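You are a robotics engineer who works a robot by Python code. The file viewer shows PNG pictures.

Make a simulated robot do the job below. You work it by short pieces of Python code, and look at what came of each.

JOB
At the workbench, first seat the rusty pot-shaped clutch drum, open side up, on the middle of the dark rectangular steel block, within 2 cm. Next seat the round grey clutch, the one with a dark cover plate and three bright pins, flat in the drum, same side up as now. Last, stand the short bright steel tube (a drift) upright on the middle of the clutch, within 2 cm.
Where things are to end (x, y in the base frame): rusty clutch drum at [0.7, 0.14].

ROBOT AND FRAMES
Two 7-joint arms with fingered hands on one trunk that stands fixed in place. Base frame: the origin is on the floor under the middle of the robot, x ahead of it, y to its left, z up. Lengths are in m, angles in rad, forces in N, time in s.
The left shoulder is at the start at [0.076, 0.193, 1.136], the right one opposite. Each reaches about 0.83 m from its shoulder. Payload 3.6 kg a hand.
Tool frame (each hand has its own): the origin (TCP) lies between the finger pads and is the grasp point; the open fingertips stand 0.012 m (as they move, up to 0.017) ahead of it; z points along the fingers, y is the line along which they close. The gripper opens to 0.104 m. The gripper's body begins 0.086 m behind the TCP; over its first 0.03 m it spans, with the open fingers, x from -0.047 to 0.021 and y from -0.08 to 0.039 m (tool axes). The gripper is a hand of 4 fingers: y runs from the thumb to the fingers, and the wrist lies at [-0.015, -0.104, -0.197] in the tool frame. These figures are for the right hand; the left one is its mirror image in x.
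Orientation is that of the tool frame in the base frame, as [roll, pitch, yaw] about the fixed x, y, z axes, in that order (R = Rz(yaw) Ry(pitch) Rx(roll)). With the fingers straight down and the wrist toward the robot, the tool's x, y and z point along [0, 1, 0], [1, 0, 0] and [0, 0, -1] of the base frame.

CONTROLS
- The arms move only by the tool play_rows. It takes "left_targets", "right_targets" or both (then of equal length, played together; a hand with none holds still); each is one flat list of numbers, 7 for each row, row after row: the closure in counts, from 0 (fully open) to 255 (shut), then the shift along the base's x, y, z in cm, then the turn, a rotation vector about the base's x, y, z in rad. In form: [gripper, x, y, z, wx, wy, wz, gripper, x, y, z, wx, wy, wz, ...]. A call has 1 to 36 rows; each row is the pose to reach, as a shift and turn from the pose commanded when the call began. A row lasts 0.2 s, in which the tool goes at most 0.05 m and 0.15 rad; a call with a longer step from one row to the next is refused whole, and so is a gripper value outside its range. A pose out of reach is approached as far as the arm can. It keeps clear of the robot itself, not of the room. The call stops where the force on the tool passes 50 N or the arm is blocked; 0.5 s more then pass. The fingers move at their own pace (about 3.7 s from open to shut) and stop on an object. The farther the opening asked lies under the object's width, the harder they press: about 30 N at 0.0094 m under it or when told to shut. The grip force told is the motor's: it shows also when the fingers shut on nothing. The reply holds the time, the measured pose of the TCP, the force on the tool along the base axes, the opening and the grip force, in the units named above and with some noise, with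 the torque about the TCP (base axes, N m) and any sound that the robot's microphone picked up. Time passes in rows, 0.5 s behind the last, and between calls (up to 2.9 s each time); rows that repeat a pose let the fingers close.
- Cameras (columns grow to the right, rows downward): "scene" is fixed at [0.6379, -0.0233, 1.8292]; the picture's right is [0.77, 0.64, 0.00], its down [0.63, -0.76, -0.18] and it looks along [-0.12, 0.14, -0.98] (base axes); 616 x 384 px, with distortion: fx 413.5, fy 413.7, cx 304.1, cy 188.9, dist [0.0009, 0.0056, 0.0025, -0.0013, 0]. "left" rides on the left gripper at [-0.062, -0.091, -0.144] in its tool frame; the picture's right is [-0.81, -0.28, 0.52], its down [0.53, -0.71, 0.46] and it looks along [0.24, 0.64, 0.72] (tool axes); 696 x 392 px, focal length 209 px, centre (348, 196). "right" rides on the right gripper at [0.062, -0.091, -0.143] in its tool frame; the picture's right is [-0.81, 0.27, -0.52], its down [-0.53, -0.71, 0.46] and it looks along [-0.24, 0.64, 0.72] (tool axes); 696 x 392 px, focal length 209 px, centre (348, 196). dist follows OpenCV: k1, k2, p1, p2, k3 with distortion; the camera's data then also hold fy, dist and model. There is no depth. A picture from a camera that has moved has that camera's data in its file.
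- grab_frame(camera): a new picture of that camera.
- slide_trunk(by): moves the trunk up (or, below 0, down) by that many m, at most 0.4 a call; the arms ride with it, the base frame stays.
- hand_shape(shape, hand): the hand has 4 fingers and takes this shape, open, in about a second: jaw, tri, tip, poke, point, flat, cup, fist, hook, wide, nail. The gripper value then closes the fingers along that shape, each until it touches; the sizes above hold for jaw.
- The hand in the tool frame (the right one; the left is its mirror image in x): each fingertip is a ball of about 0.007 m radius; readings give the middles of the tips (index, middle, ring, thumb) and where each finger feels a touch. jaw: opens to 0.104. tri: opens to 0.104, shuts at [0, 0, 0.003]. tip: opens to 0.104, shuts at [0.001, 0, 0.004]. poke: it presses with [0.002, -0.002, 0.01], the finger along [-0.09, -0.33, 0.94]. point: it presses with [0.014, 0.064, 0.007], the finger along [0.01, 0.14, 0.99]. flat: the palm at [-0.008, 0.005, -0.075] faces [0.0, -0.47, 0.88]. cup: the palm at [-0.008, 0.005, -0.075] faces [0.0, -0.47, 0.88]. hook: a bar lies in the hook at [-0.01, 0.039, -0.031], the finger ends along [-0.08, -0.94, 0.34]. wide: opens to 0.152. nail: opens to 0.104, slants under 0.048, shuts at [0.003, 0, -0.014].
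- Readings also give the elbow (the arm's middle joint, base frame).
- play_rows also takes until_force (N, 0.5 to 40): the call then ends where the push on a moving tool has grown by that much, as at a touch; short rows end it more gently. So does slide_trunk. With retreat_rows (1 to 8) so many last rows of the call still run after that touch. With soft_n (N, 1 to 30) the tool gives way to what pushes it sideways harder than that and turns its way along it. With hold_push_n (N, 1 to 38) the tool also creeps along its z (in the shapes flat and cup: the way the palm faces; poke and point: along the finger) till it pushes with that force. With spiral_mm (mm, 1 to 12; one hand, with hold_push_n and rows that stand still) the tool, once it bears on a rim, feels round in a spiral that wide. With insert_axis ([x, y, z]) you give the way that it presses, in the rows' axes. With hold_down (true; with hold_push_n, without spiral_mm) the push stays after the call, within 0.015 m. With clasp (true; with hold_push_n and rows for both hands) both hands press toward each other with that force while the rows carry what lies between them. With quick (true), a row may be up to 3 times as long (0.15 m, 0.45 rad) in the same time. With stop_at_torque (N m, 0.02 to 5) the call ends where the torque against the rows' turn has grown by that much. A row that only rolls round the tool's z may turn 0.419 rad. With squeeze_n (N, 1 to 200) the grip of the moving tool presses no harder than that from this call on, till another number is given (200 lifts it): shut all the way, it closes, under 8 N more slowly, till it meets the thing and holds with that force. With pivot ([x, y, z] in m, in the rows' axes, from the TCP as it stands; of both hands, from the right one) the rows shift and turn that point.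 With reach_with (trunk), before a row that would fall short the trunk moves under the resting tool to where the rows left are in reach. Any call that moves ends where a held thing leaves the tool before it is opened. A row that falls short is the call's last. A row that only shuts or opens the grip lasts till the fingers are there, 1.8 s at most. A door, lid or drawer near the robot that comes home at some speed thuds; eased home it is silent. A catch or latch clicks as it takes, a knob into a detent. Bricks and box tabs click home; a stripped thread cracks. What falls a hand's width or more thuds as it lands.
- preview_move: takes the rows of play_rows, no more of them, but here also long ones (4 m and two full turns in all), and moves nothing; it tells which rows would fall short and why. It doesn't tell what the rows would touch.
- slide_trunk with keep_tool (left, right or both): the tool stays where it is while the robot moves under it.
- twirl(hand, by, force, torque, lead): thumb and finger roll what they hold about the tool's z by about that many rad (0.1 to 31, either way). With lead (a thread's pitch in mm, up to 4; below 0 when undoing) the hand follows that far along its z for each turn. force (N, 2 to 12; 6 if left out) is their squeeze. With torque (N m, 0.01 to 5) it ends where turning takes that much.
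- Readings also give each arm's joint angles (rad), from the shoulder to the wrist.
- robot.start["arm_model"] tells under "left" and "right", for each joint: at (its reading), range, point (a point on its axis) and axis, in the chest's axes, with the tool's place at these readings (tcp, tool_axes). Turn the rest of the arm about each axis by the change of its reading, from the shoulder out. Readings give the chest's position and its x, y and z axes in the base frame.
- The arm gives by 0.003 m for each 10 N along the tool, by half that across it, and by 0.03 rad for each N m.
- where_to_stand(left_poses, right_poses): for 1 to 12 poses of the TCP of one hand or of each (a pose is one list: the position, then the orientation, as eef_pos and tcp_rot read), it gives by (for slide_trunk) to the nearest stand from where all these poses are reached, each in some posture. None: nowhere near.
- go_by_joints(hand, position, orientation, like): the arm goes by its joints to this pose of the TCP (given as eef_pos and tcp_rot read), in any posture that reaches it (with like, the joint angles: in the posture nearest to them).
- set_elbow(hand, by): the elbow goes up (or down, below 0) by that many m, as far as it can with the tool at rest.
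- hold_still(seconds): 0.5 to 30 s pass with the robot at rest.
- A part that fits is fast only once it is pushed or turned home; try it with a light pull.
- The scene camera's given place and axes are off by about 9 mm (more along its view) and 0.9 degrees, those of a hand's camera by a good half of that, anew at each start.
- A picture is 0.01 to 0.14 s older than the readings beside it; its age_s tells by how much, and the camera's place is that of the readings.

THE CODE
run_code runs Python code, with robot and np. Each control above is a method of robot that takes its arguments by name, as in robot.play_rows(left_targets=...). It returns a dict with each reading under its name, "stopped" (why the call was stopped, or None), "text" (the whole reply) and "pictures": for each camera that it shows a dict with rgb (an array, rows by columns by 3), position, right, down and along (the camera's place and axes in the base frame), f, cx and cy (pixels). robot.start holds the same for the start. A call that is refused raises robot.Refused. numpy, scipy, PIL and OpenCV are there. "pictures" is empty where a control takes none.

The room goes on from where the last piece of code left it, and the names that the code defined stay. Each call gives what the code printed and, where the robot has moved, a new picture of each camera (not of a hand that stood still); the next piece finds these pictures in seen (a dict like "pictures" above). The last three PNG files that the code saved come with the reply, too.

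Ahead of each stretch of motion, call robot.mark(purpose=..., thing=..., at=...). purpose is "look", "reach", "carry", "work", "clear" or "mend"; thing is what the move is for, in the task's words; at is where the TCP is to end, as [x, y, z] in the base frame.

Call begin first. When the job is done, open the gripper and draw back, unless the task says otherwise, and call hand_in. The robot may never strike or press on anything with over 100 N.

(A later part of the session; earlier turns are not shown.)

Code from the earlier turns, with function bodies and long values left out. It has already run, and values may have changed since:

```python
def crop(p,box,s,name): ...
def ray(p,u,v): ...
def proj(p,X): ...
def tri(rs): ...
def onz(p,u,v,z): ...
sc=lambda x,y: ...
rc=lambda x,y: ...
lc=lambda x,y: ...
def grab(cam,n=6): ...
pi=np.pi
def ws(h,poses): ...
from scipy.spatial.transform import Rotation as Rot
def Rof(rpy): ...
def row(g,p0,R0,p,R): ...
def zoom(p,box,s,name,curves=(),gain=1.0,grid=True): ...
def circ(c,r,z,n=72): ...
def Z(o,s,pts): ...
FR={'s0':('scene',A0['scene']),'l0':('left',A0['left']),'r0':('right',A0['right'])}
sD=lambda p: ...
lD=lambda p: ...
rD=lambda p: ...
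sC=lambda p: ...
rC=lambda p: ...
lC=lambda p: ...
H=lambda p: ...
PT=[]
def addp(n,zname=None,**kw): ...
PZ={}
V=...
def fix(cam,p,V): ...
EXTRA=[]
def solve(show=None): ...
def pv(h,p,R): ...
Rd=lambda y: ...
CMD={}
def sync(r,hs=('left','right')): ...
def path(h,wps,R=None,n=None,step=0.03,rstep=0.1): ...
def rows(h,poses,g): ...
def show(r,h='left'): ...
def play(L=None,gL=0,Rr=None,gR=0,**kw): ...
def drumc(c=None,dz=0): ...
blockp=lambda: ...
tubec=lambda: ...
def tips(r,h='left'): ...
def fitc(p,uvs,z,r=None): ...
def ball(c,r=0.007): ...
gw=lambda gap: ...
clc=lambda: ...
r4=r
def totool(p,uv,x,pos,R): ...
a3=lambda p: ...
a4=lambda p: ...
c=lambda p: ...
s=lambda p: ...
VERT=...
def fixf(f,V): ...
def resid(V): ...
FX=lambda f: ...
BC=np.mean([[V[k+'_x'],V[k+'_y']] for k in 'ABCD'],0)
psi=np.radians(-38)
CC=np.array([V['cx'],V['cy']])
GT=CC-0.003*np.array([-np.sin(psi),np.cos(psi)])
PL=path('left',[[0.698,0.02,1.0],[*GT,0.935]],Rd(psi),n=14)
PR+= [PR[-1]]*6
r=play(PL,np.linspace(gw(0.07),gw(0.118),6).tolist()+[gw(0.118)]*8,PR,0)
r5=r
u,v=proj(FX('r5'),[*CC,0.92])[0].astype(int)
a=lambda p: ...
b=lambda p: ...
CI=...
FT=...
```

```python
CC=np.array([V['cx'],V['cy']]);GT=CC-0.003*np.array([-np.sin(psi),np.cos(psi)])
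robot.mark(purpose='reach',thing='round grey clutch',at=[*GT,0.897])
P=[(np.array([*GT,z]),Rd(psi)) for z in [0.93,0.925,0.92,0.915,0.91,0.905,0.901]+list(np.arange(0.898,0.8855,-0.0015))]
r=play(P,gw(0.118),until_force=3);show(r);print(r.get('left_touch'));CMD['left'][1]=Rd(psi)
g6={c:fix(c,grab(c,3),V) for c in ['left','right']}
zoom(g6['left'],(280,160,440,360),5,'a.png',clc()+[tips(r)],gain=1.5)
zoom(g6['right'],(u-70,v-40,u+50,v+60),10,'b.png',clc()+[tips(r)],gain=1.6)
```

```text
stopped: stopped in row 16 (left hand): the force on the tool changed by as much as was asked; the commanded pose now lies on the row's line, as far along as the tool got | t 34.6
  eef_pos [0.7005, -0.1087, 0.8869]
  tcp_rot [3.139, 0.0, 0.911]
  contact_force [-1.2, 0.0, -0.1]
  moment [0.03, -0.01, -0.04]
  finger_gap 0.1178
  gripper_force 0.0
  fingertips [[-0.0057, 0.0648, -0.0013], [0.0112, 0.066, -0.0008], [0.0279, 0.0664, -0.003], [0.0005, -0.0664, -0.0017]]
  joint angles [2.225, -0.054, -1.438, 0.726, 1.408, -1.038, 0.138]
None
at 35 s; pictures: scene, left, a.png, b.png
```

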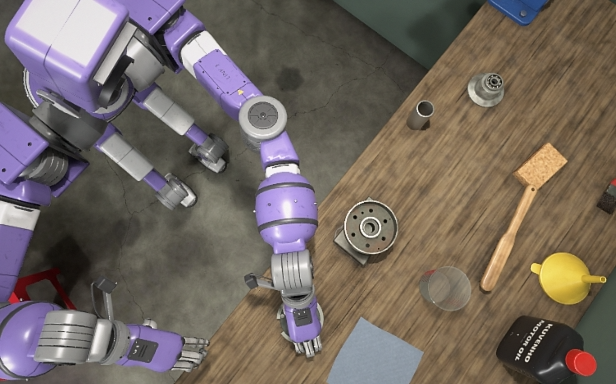

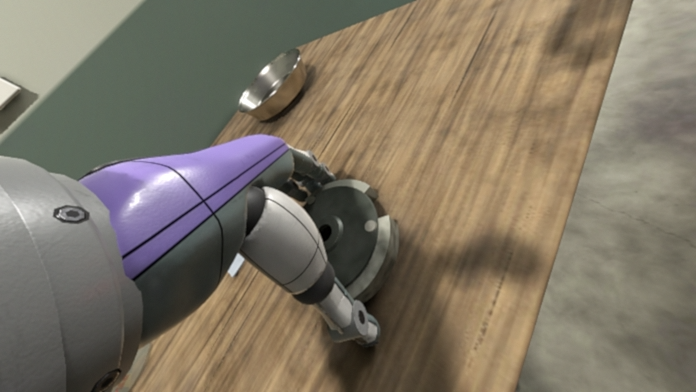

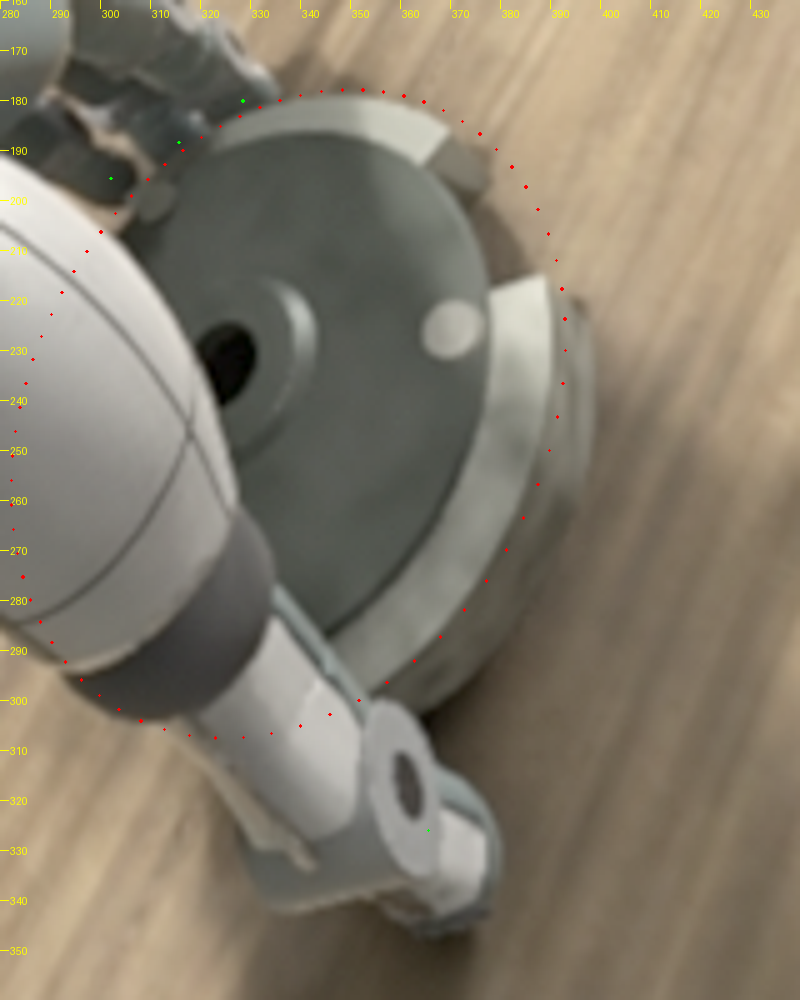

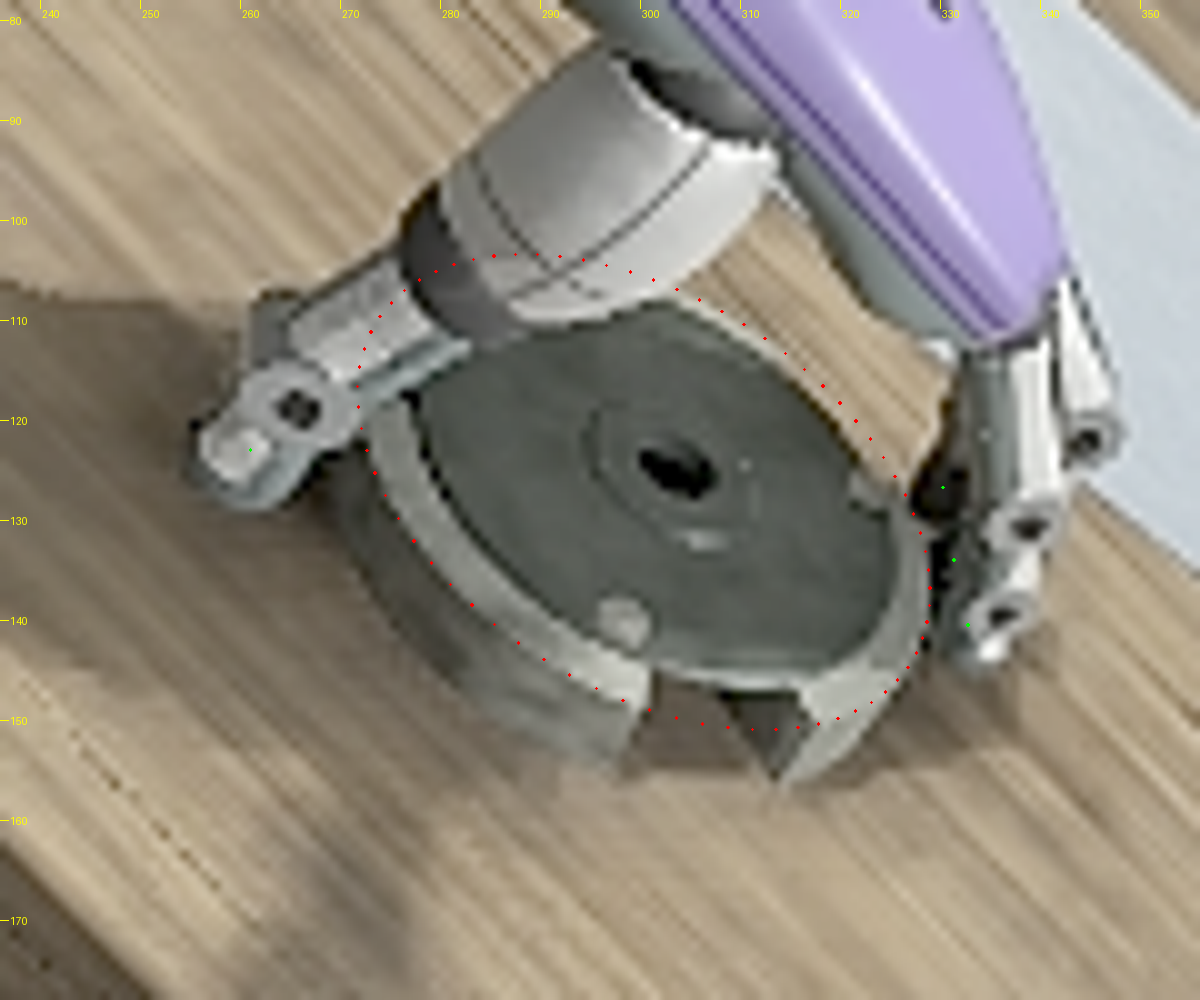

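```python
robot.mark(purpose='reach',thing='round grey clutch',at=[0.7005,-0.1085,0.8955])
p0=CMD['left'][0].copy();p1=np.array([p0[0],p0[1]+0.0004,0.8955])
P=[((p0+p1)/2,Rd(psi)),(p1,Rd(psi)),(p1,Rd(psi)),(p1,Rd(psi))]
r=play(P,[gw(0.118),gw(0.118),gw(0.084),gw(0.084)],squeeze_n=18);show(r);print(r.get('left_touch'))
g7={c:fix(c,grab(c,3),V) for c in ['left','right']}
zoom(g7['left'],(280,160,440,360),5,'a.png',clc()+[tips(r)],gain=1.5)
zoom(g7['right'],(u-70,v-40,u+50,v+60),10,'b.png',clc()+[tips(r)],gain=1.6)
```

```text
stopped: None | t 36.5
  eef_pos [0.6989, -0.1082, 0.8962]
  tcp_rot [-3.138, 0.001, 0.909]
  contact_force [-2.1, 0.1, 3.5]
  moment [0.04, 0.07, -0.04]
  finger_gap 0.0983
  gripper_force 18.1
  fingertips [[-0.0061, 0.0583, 0.0033], [0.0108, 0.0558, 0.0035], [0.0288, 0.0521, -0.0004], [0.0, -0.0538, 0.003]]
  joint angles [2.239, -0.052, -1.429, 0.724, 1.415, -1.058, 0.133]
[[-0.0053, 0.0517, -0.0031], [0.011, 0.0506, 0.0041], None, [-0.0007, -0.0481, -0.003]]
at 37 s; pictures: scene, left, a.png, b.png
```

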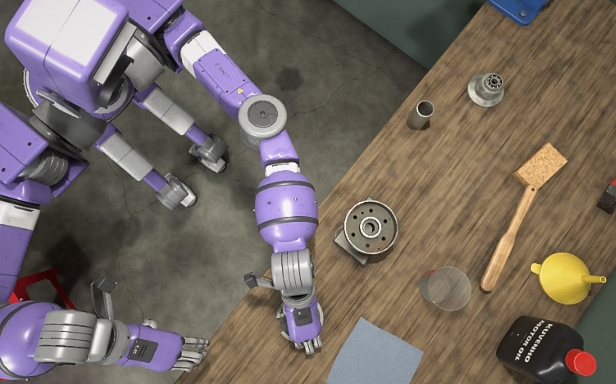

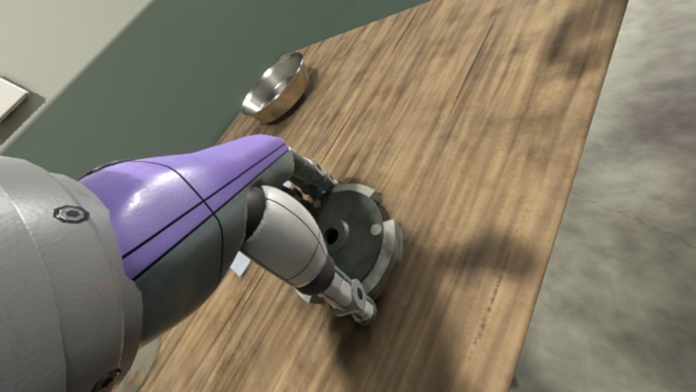

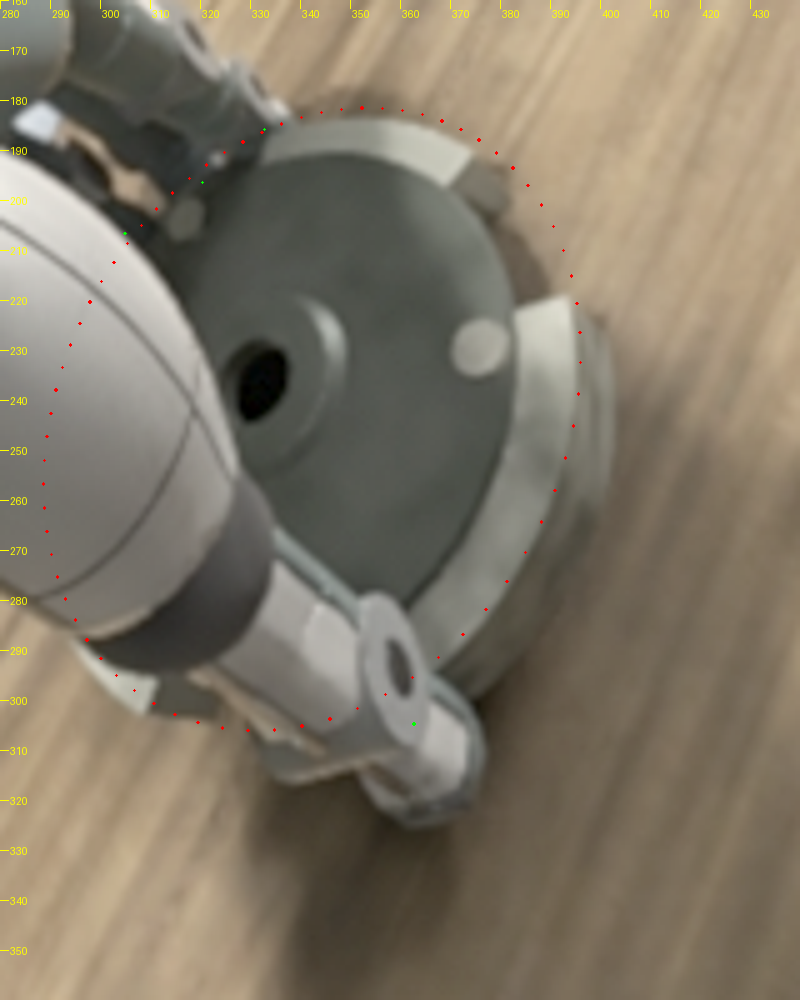

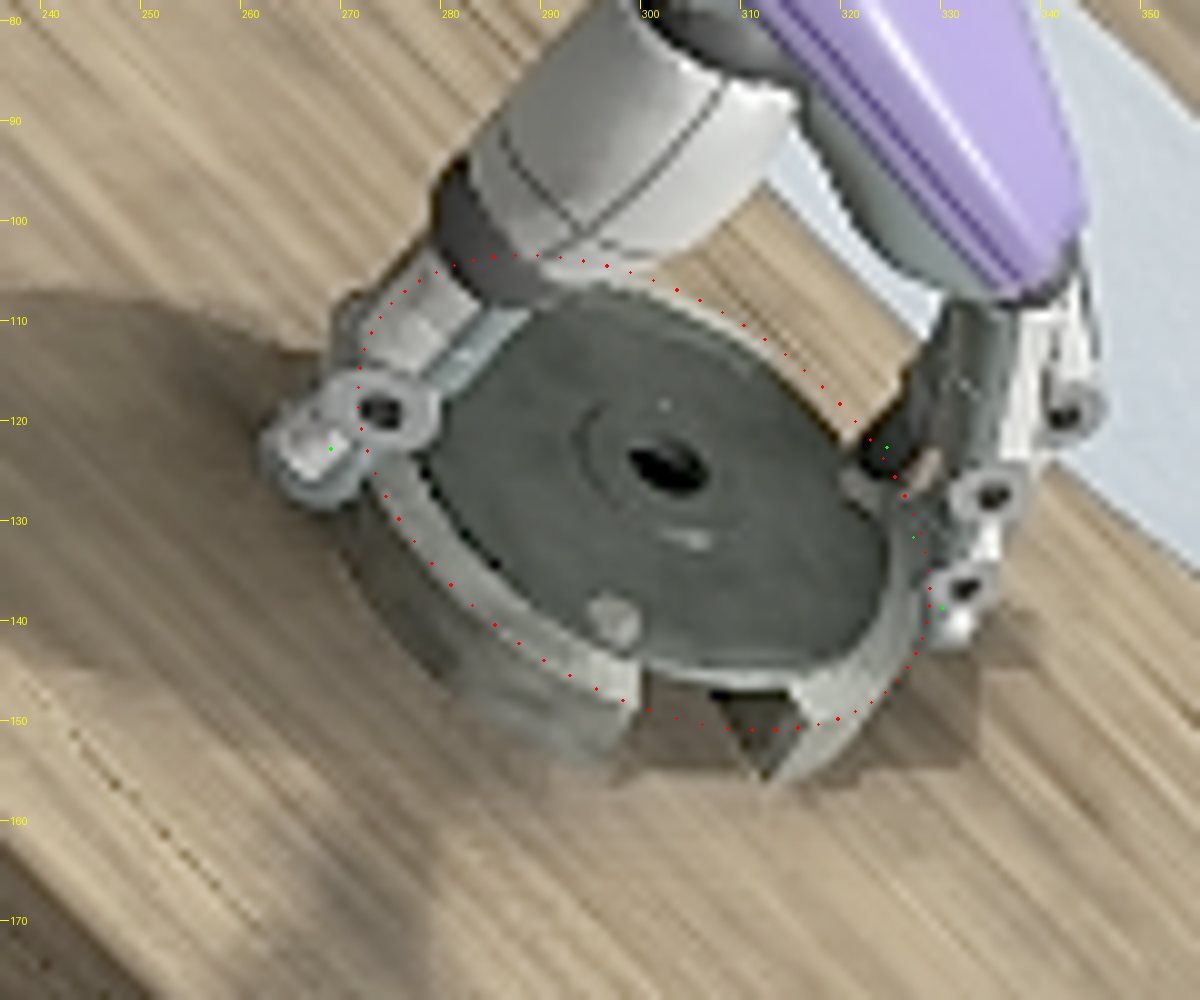

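```python
r7=r
robot.mark(purpose='carry',thing='round grey clutch',at=[0.696,0.137,0.976])
p0=CMD['left'][0].copy()
r=play(path('left',[p0+[0,0,0.022]],n=5),gw(0.084));show(r);print(r.get('left_touch'))
g8={c:fix(c,grab(c,3),V) for c in ['left','right']}
zoom(g8['left'],(280,160,440,360),5,'a.png',[tips(r)],gain=1.5)
zoom(g8['right'],(u-70,v-40,u+50,v+60),10,'b.png',[tips(r)],gain=1.6)
```

```text
stopped: stopped in row 5 (left hand): the held thing left the tool; the commanded pose is now the measured one | t 38.2
  eef_pos [0.701, -0.1077, 0.9171]
  tcp_rot [-3.139, 0.001, 0.913]
  contact_force [0.7, 1.4, 0.2]
  moment [-0.01, 0.01, 0.0]
  finger_gap 0.0862
  gripper_force 6.0
  fingertips [[-0.0058, 0.0415, 0.006], [0.0112, 0.0478, 0.0044], [0.028, 0.05, -0.0006], [0.0002, -0.0334, 0.0065]]
  joint angles [2.271, -0.072, -1.401, 0.684, 1.426, -1.089, 0.108]
None
at 38 s; pictures: scene, left, a.png, b.png
```

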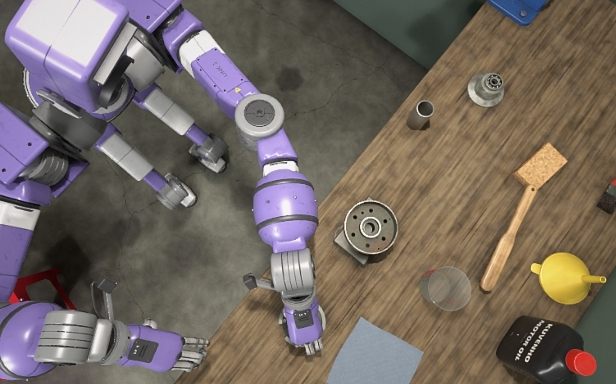

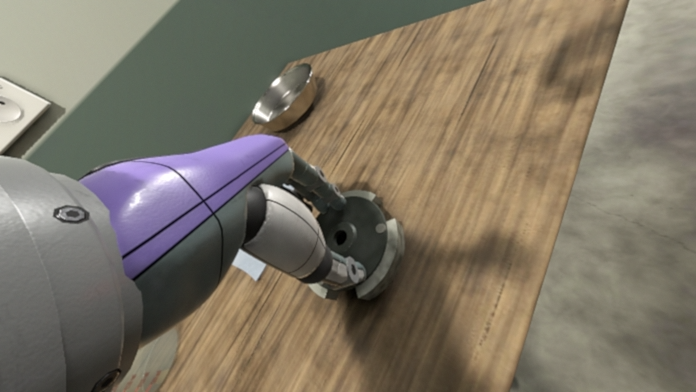

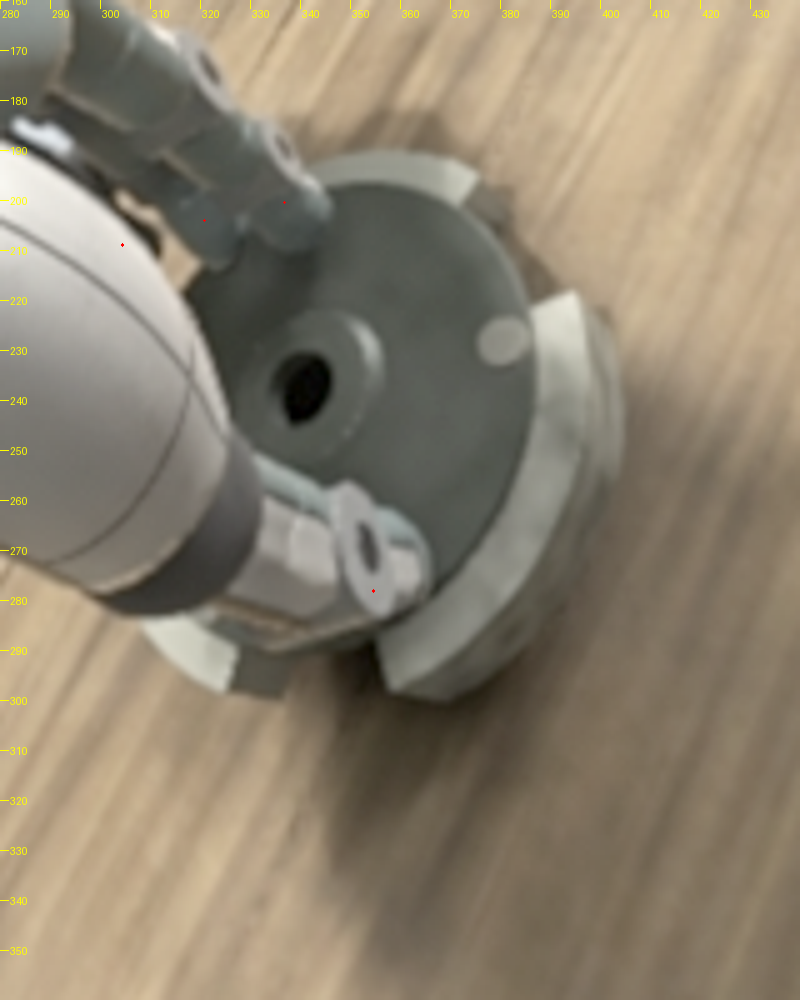

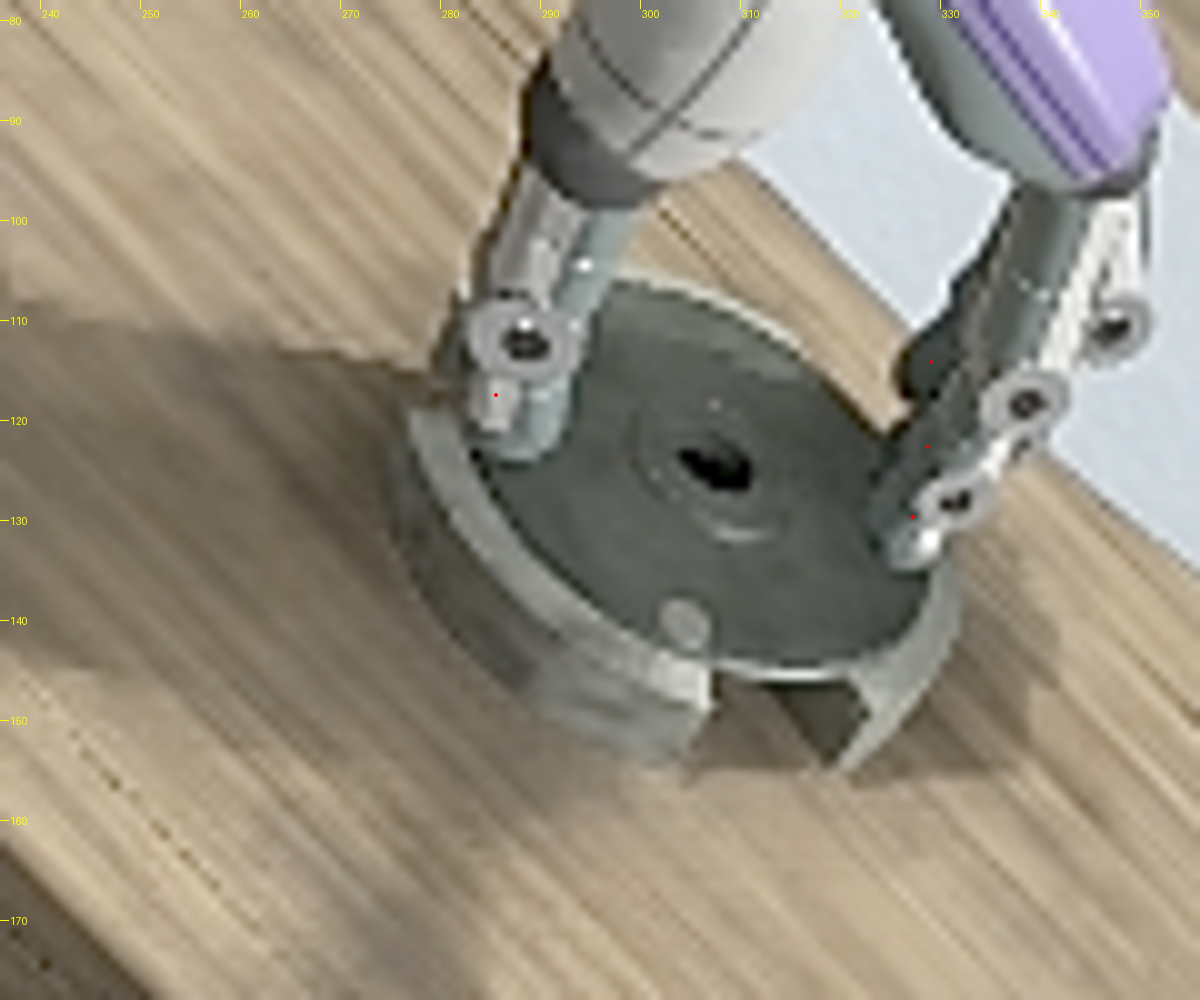

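```python
a=lambda p:Z((280,160),5,p)
def clpose(p,hole,pin,k,zoff=0):
    c=onz(p,*hole,V['ch_z']+zoff)[:2];q=onz(p,*pin,V['zp']+zoff)[:2]
    ks=[onz(p,*x,V['zs']+zoff)[:2] for x in k]
    return c,np.degrees(np.arctan2(*(q-c)[::-1])),np.linalg.norm(q-c),[(round(np.degrees(np.arctan2(*(x-c)[::-1])),1),round(np.linalg.norm(x-c),4)) for x in ks]
print('before',clpose(g7['left'],*a([(256,381),(479,347)]),a([(473,153),(569,294),(147,716)])))
print('now',clpose(g8['left'],*a([(301,388),(503,340)]),a([(479,174),(576,290),(224,693),(390,691)])))
print(fitc(g8['left'],a([(479,174),(400,149),(330,162),(576,290),(587,400),(560,520),(490,635),(390,691),(224,693),(170,660)]),V['zs']))
print(fitc(g7['left'],a([(473,153),(370,117),(300,124),(569,294),(577,400),(545,520),(480,610),(147,716),(100,672)]),V['zs']))
print(tips(r7),tips(r))
# finger slants from the side view
b=lambda p:Z((u-70,v-40),10,p)
for g,rr,P in [(g6,None,[('th joint',(297,408),-0.009),('th tip',(238,460),-0.005),('pip',(1029,526),-0.014),('dip',(1004,614),-0.013),('tip',(985,645),-0.009)]),
 (g7,r7,[('th joint',(380,412),-0.009),('th tip',(310,458),-0.005),('pip',(992,496),-0.014),('dip',(965,587),-0.013),('tip',(947,622),-0.009)]),
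 (g8,r,[('th joint',(525,342),-0.009),('th tip',(500,412),-0.005),('pip',(1025,403),-0.014),('dip',(956,501),-0.013),('tip',(915,540),-0.009)])]:
    pos=np.array([0.7005,-0.1087,0.8869]) if rr is None else np.array(rr['left_eef_pos'])
    print([(n,totool(g['right'],b([uv])[0],x,pos,Rd(psi))[1:]) for n,uv,x in P])
```

```text
before (array([ 0.7009, -0.1045]), np.float64(-149.77117338186451), np.float64(0.03872763620066218), [(np.float64(-104.3), np.float64(0.0512)), (np.float64(-140.6), np.float64(0.0515)), (np.float64(99.1), np.float64(0.0514))])
now (array([ 0.7102, -0.1083]), np.float64(-145.04373952388482), np.float64(0.039127392444208), [(np.float64(-99.7), np.float64(0.0513)), (np.float64(-136.0), np.float64(0.0517)), (np.float64(103.5), np.float64(0.0513)), (np.float64(139.2), np.float64(0.0514))])
(array([ 0.7099, -0.1083,  0.0515]), np.float64(0.0010474320411653637))
(array([ 0.7017, -0.1049,  0.0516]), np.float64(0.0009310708755318475))
[[ 0.7411 -0.1488  0.8927]
 [ 0.7495 -0.134   0.8925]
 [ 0.7577 -0.1175  0.8964]
 [ 0.6564 -0.0751  0.8934]] [[ 0.7303 -0.1377  0.911 ]
 [ 0.7457 -0.1281  0.9126]
 [ 0.7577 -0.1161  0.9175]
 [ 0.6747 -0.0871  0.9107]]
[('th joint', array([-0.0645, -0.0212])), ('th tip', array([-0.0692, -0.0041])), ('pip', array([ 0.056, -0.037])), ('dip', array([ 0.0642, -0.0138])), ('tip', array([ 0.0682, -0.0007]))]
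[('th joint', array([-0.0518, -0.0156])), ('th tip', array([-0.0579,  0.0008])), ('pip', array([ 0.0468, -0.033 ])), ('dip', array([ 0.0542, -0.0099])), ('tip', array([0.0586, 0.0038]))]
[('th joint', array([-0.0361, -0.0132])), ('th tip', array([-0.0338,  0.0051])), ('pip', array([ 0.0416, -0.0313])), ('dip', array([ 0.0419, -0.0066])), ('tip', array([0.0422, 0.0081]))]
at 38 s; pictures: none, as the robot has not moved
```

```python
CC=np.array([0.7100,-0.1085]);ps2=np.radians(1.7)
RG=Rot.from_rotvec([np.radians(-5),0,0])*Rot.from_rotvec([0,np.radians(-2),0])*Rd(ps2)
GT=CC+[-0.003,-0.0025]
robot.mark(purpose='mend',thing='round grey clutch',at=[*GT,0.895])
p0=CMD['left'][0].copy()
P=path('left',[[*GT,0.917]],RG,n=10,rstep=0.12)
P=[(p+[0,0,0.010*np.sin(pi*min(1,(i+1.5)/10.5))],R) for i,(p,R) in enumerate(P)]
r=play(P,gw(0.116));show(r)
assert not r['stopped']
r=play(path('left',[[*GT,0.895]],n=5),gw(0.116),until_force=4);show(r);print(r.get('left_touch'))
g9={c:fix(c,grab(c,3),V) for c in ['left','right']};r9=r
clc=lambda:[circ(CC,V['rc'],V['zs'])]
zoom(g9['left'],(280,160,440,360),6,'a.png',clc()+[tips(r)],gain=1.7)
zoom(g9['right'],(u-70,v-40,u+50,v+60),10,'b.png',clc()+[tips(r)],gain=1.6)
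```

```text
stopped: None | t 40.7
  eef_pos [0.7059, -0.1119, 0.9165]
  tcp_rot [3.108, 0.087, 1.601]
  contact_force [-0.5, 0.1, 0.4]
  moment [0.01, 0.01, 0.02]
  finger_gap 0.1166
  gripper_force 0.0
  fingertips [[-0.0064, 0.0637, 0.0007], [0.0102, 0.0651, 0.0002], [0.0276, 0.0666, -0.0025], [-0.0003, -0.065, -0.002]]
  joint angles [2.309, -0.122, -1.531, 0.787, 1.108, -1.218, 1.047]
stopped: None | t 42.2
  eef_pos [0.7058, -0.1119, 0.8943]
  tcp_rot [3.107, 0.087, 1.599]
  contact_force [-0.1, 0.5, 0.1]
  moment [0.01, 0.01, -0.01]
  finger_gap 0.1166
  gripper_force 0.0
  fingertips [[-0.0064, 0.0637, 0.0007], [0.0102, 0.0651, 0.0002], [0.0276, 0.0666, -0.0025], [-0.0003, -0.065, -0.002]]
  joint angles [2.29, -0.112, -1.588, 0.812, 1.119, -1.175, 1.084]
None
at 42 s; pictures: scene, left, a.png, b.png
```

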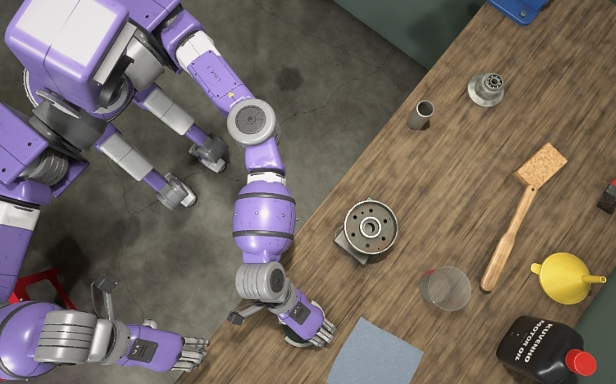

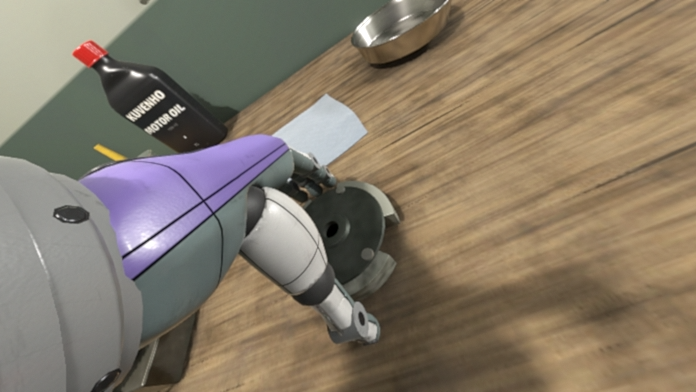

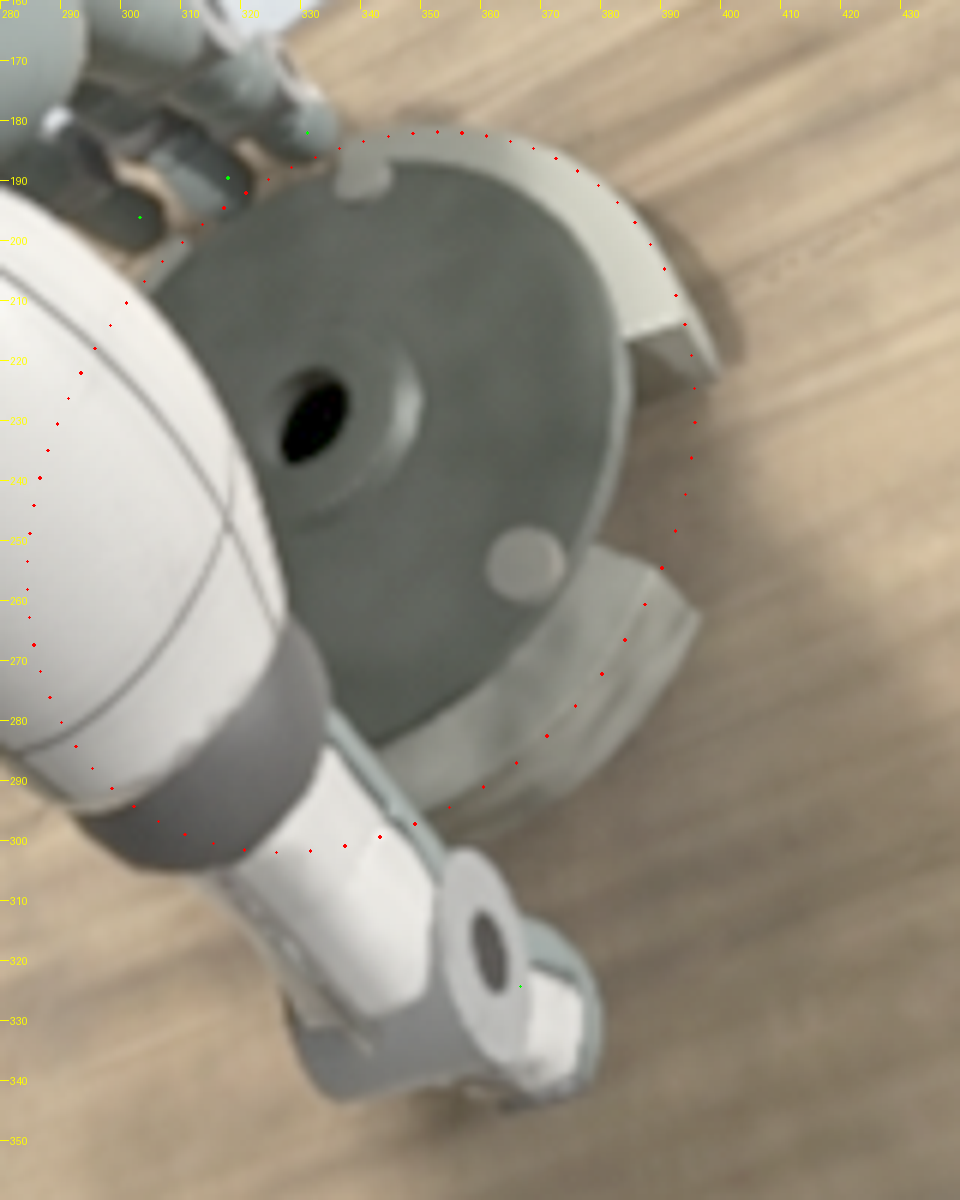

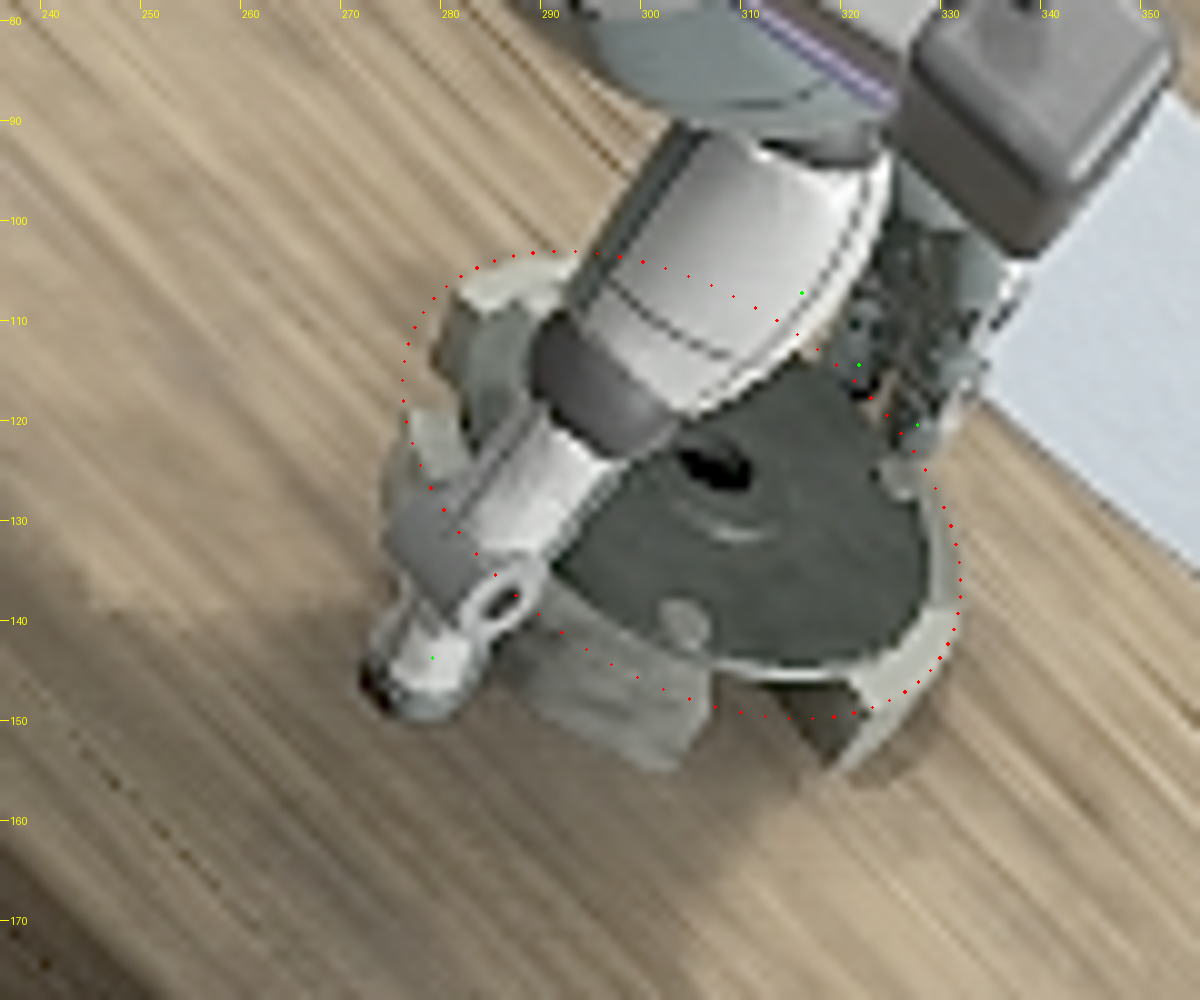

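```python
robot.mark(purpose='reach',thing='round grey clutch',at=[*GT,0.895])
p1=CMD['left'][0]+[0,0.0005,0.0003]
r=play([(p1,RG)]*3,gw(0.076),squeeze_n=28);show(r);print(r.get('left_touch'),r.get('left_mean force'))
g10={c:fix(c,grab(c,3),V) for c in ['left','right']};r10=r
zoom(g10['left'],(280,160,440,360),6,'a.png',clc()+[tips(r)],gain=1.7)
zoom(g10['right'],(u-70,v-40,u+50,v+60),10,'b.png',clc()+[tips(r)],gain=1.6)
print(tips(r))
```

```text
stopped: None | t 44.3
  eef_pos [0.7067, -0.1097, 0.8956]
  tcp_rot [3.114, 0.087, 1.6]
  contact_force [1.9, -0.1, 1.6]
  moment [0.02, 0.36, -0.04]
  finger_gap 0.083
  gripper_force 22.5
  fingertips [[-0.006, 0.0479, 0.0028], [0.0107, 0.0408, 0.0042], [0.0281, 0.0498, -0.0007], [0.0005, -0.0553, 0.0034]]
  joint angles [2.292, -0.117, -1.583, 0.792, 1.129, -1.18, 1.065]
[[-0.0064, 0.0453, -0.0019], [0.0119, 0.0406, -0.0008], [0.0252, 0.0461, 0.0002], [0.0002, -0.0489, -0.0056]] [2.27, -0.28, 0.88]
[[ 0.7548 -0.1144  0.8946]
 [ 0.7473 -0.0981  0.8916]
 [ 0.7556 -0.0801  0.8952]
 [ 0.6515 -0.1112  0.8907]]
at 44 s; pictures: scene, left, a.png, b.png
```

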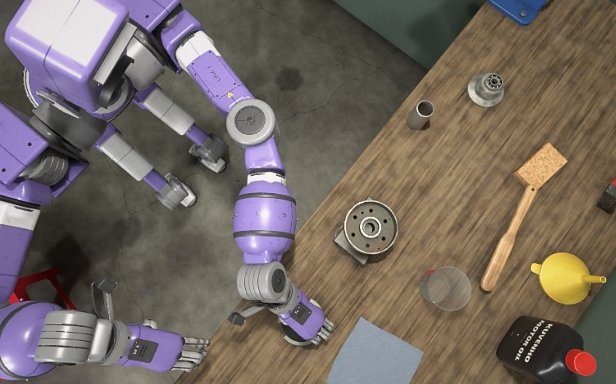

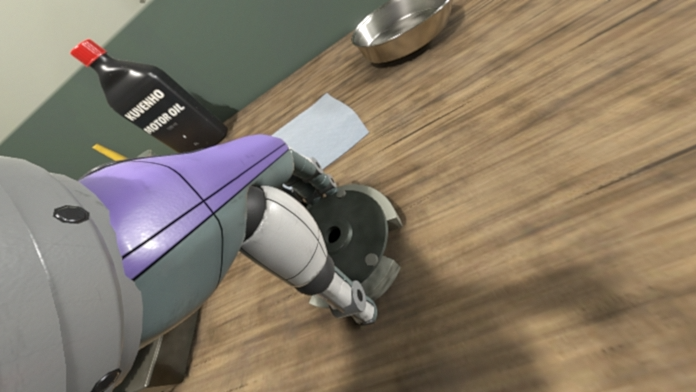

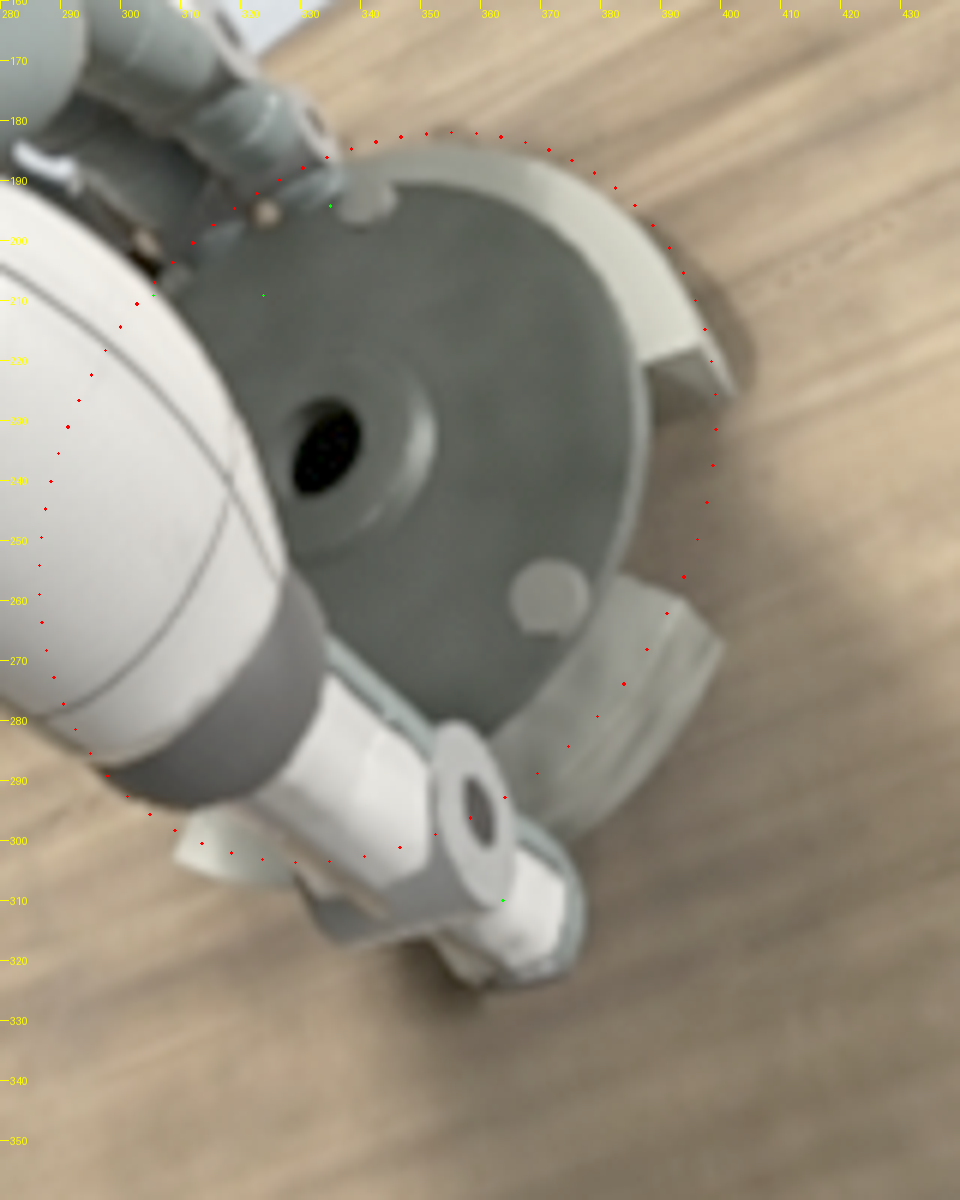

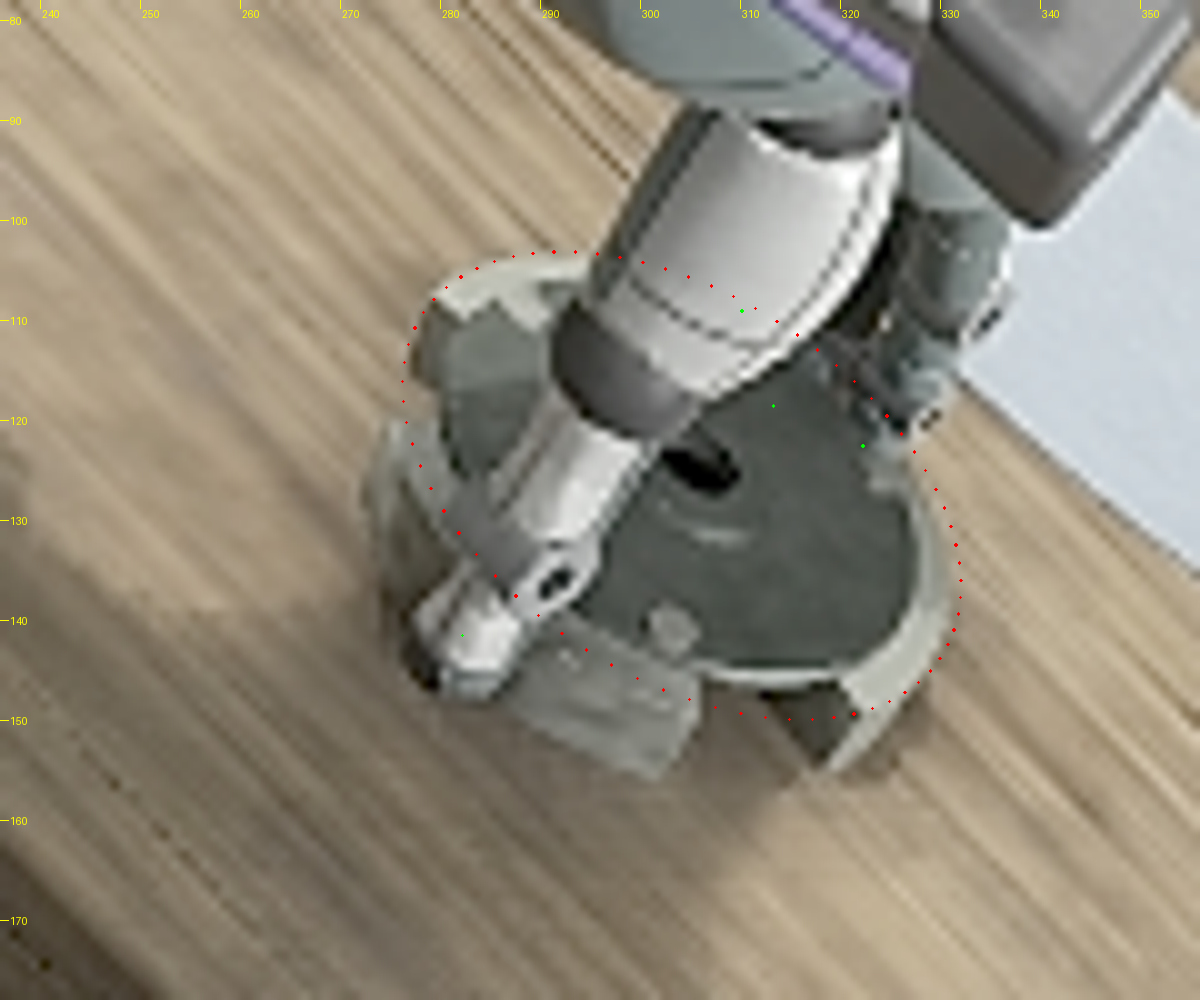

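```python
robot.mark(purpose='carry',thing='round grey clutch',at=[0.696,0.137,0.976])
p0=CMD['left'][0].copy()
r=play(path('left',[p0+[0,0,0.018]],n=5),gw(0.072));show(r);print(r.get('left_touch'))
g11={c:fix(c,grab(c,3),V) for c in ['left','right']};r11=r
zoom(g11['left'],(280,160,440,360),6,'a.png',[tips(r)],gain=1.7)
zoom(g11['right'],(u-70,v-40,u+50,v+60),10,'b.png',[tips(r)],gain=1.6)
```

```text
stopped: None | t 45.6
  eef_pos [0.7061, -0.1114, 0.9136]
  tcp_rot [3.107, 0.087, 1.601]
  contact_force [0.8, 0.3, -6.3]
  moment [0.01, 0.04, 0.0]
  finger_gap 0.0828
  gripper_force 28.3
  fingertips [[-0.006, 0.0479, 0.0028], [0.0107, 0.0408, 0.0042], [0.0281, 0.0498, -0.0007], [-0.0005, -0.0544, 0.0024]]
  joint angles [2.316, -0.117, -1.564, 0.796, 1.133, -1.201, 1.058]
[[-0.0064, 0.0442, -0.002], [0.0119, 0.0413, -0.0021], [0.0256, 0.0458, -0.0003], [-0.0005, -0.0487, -0.0041]]
at 46 s; pictures: scene, left, a.png, b.png
```

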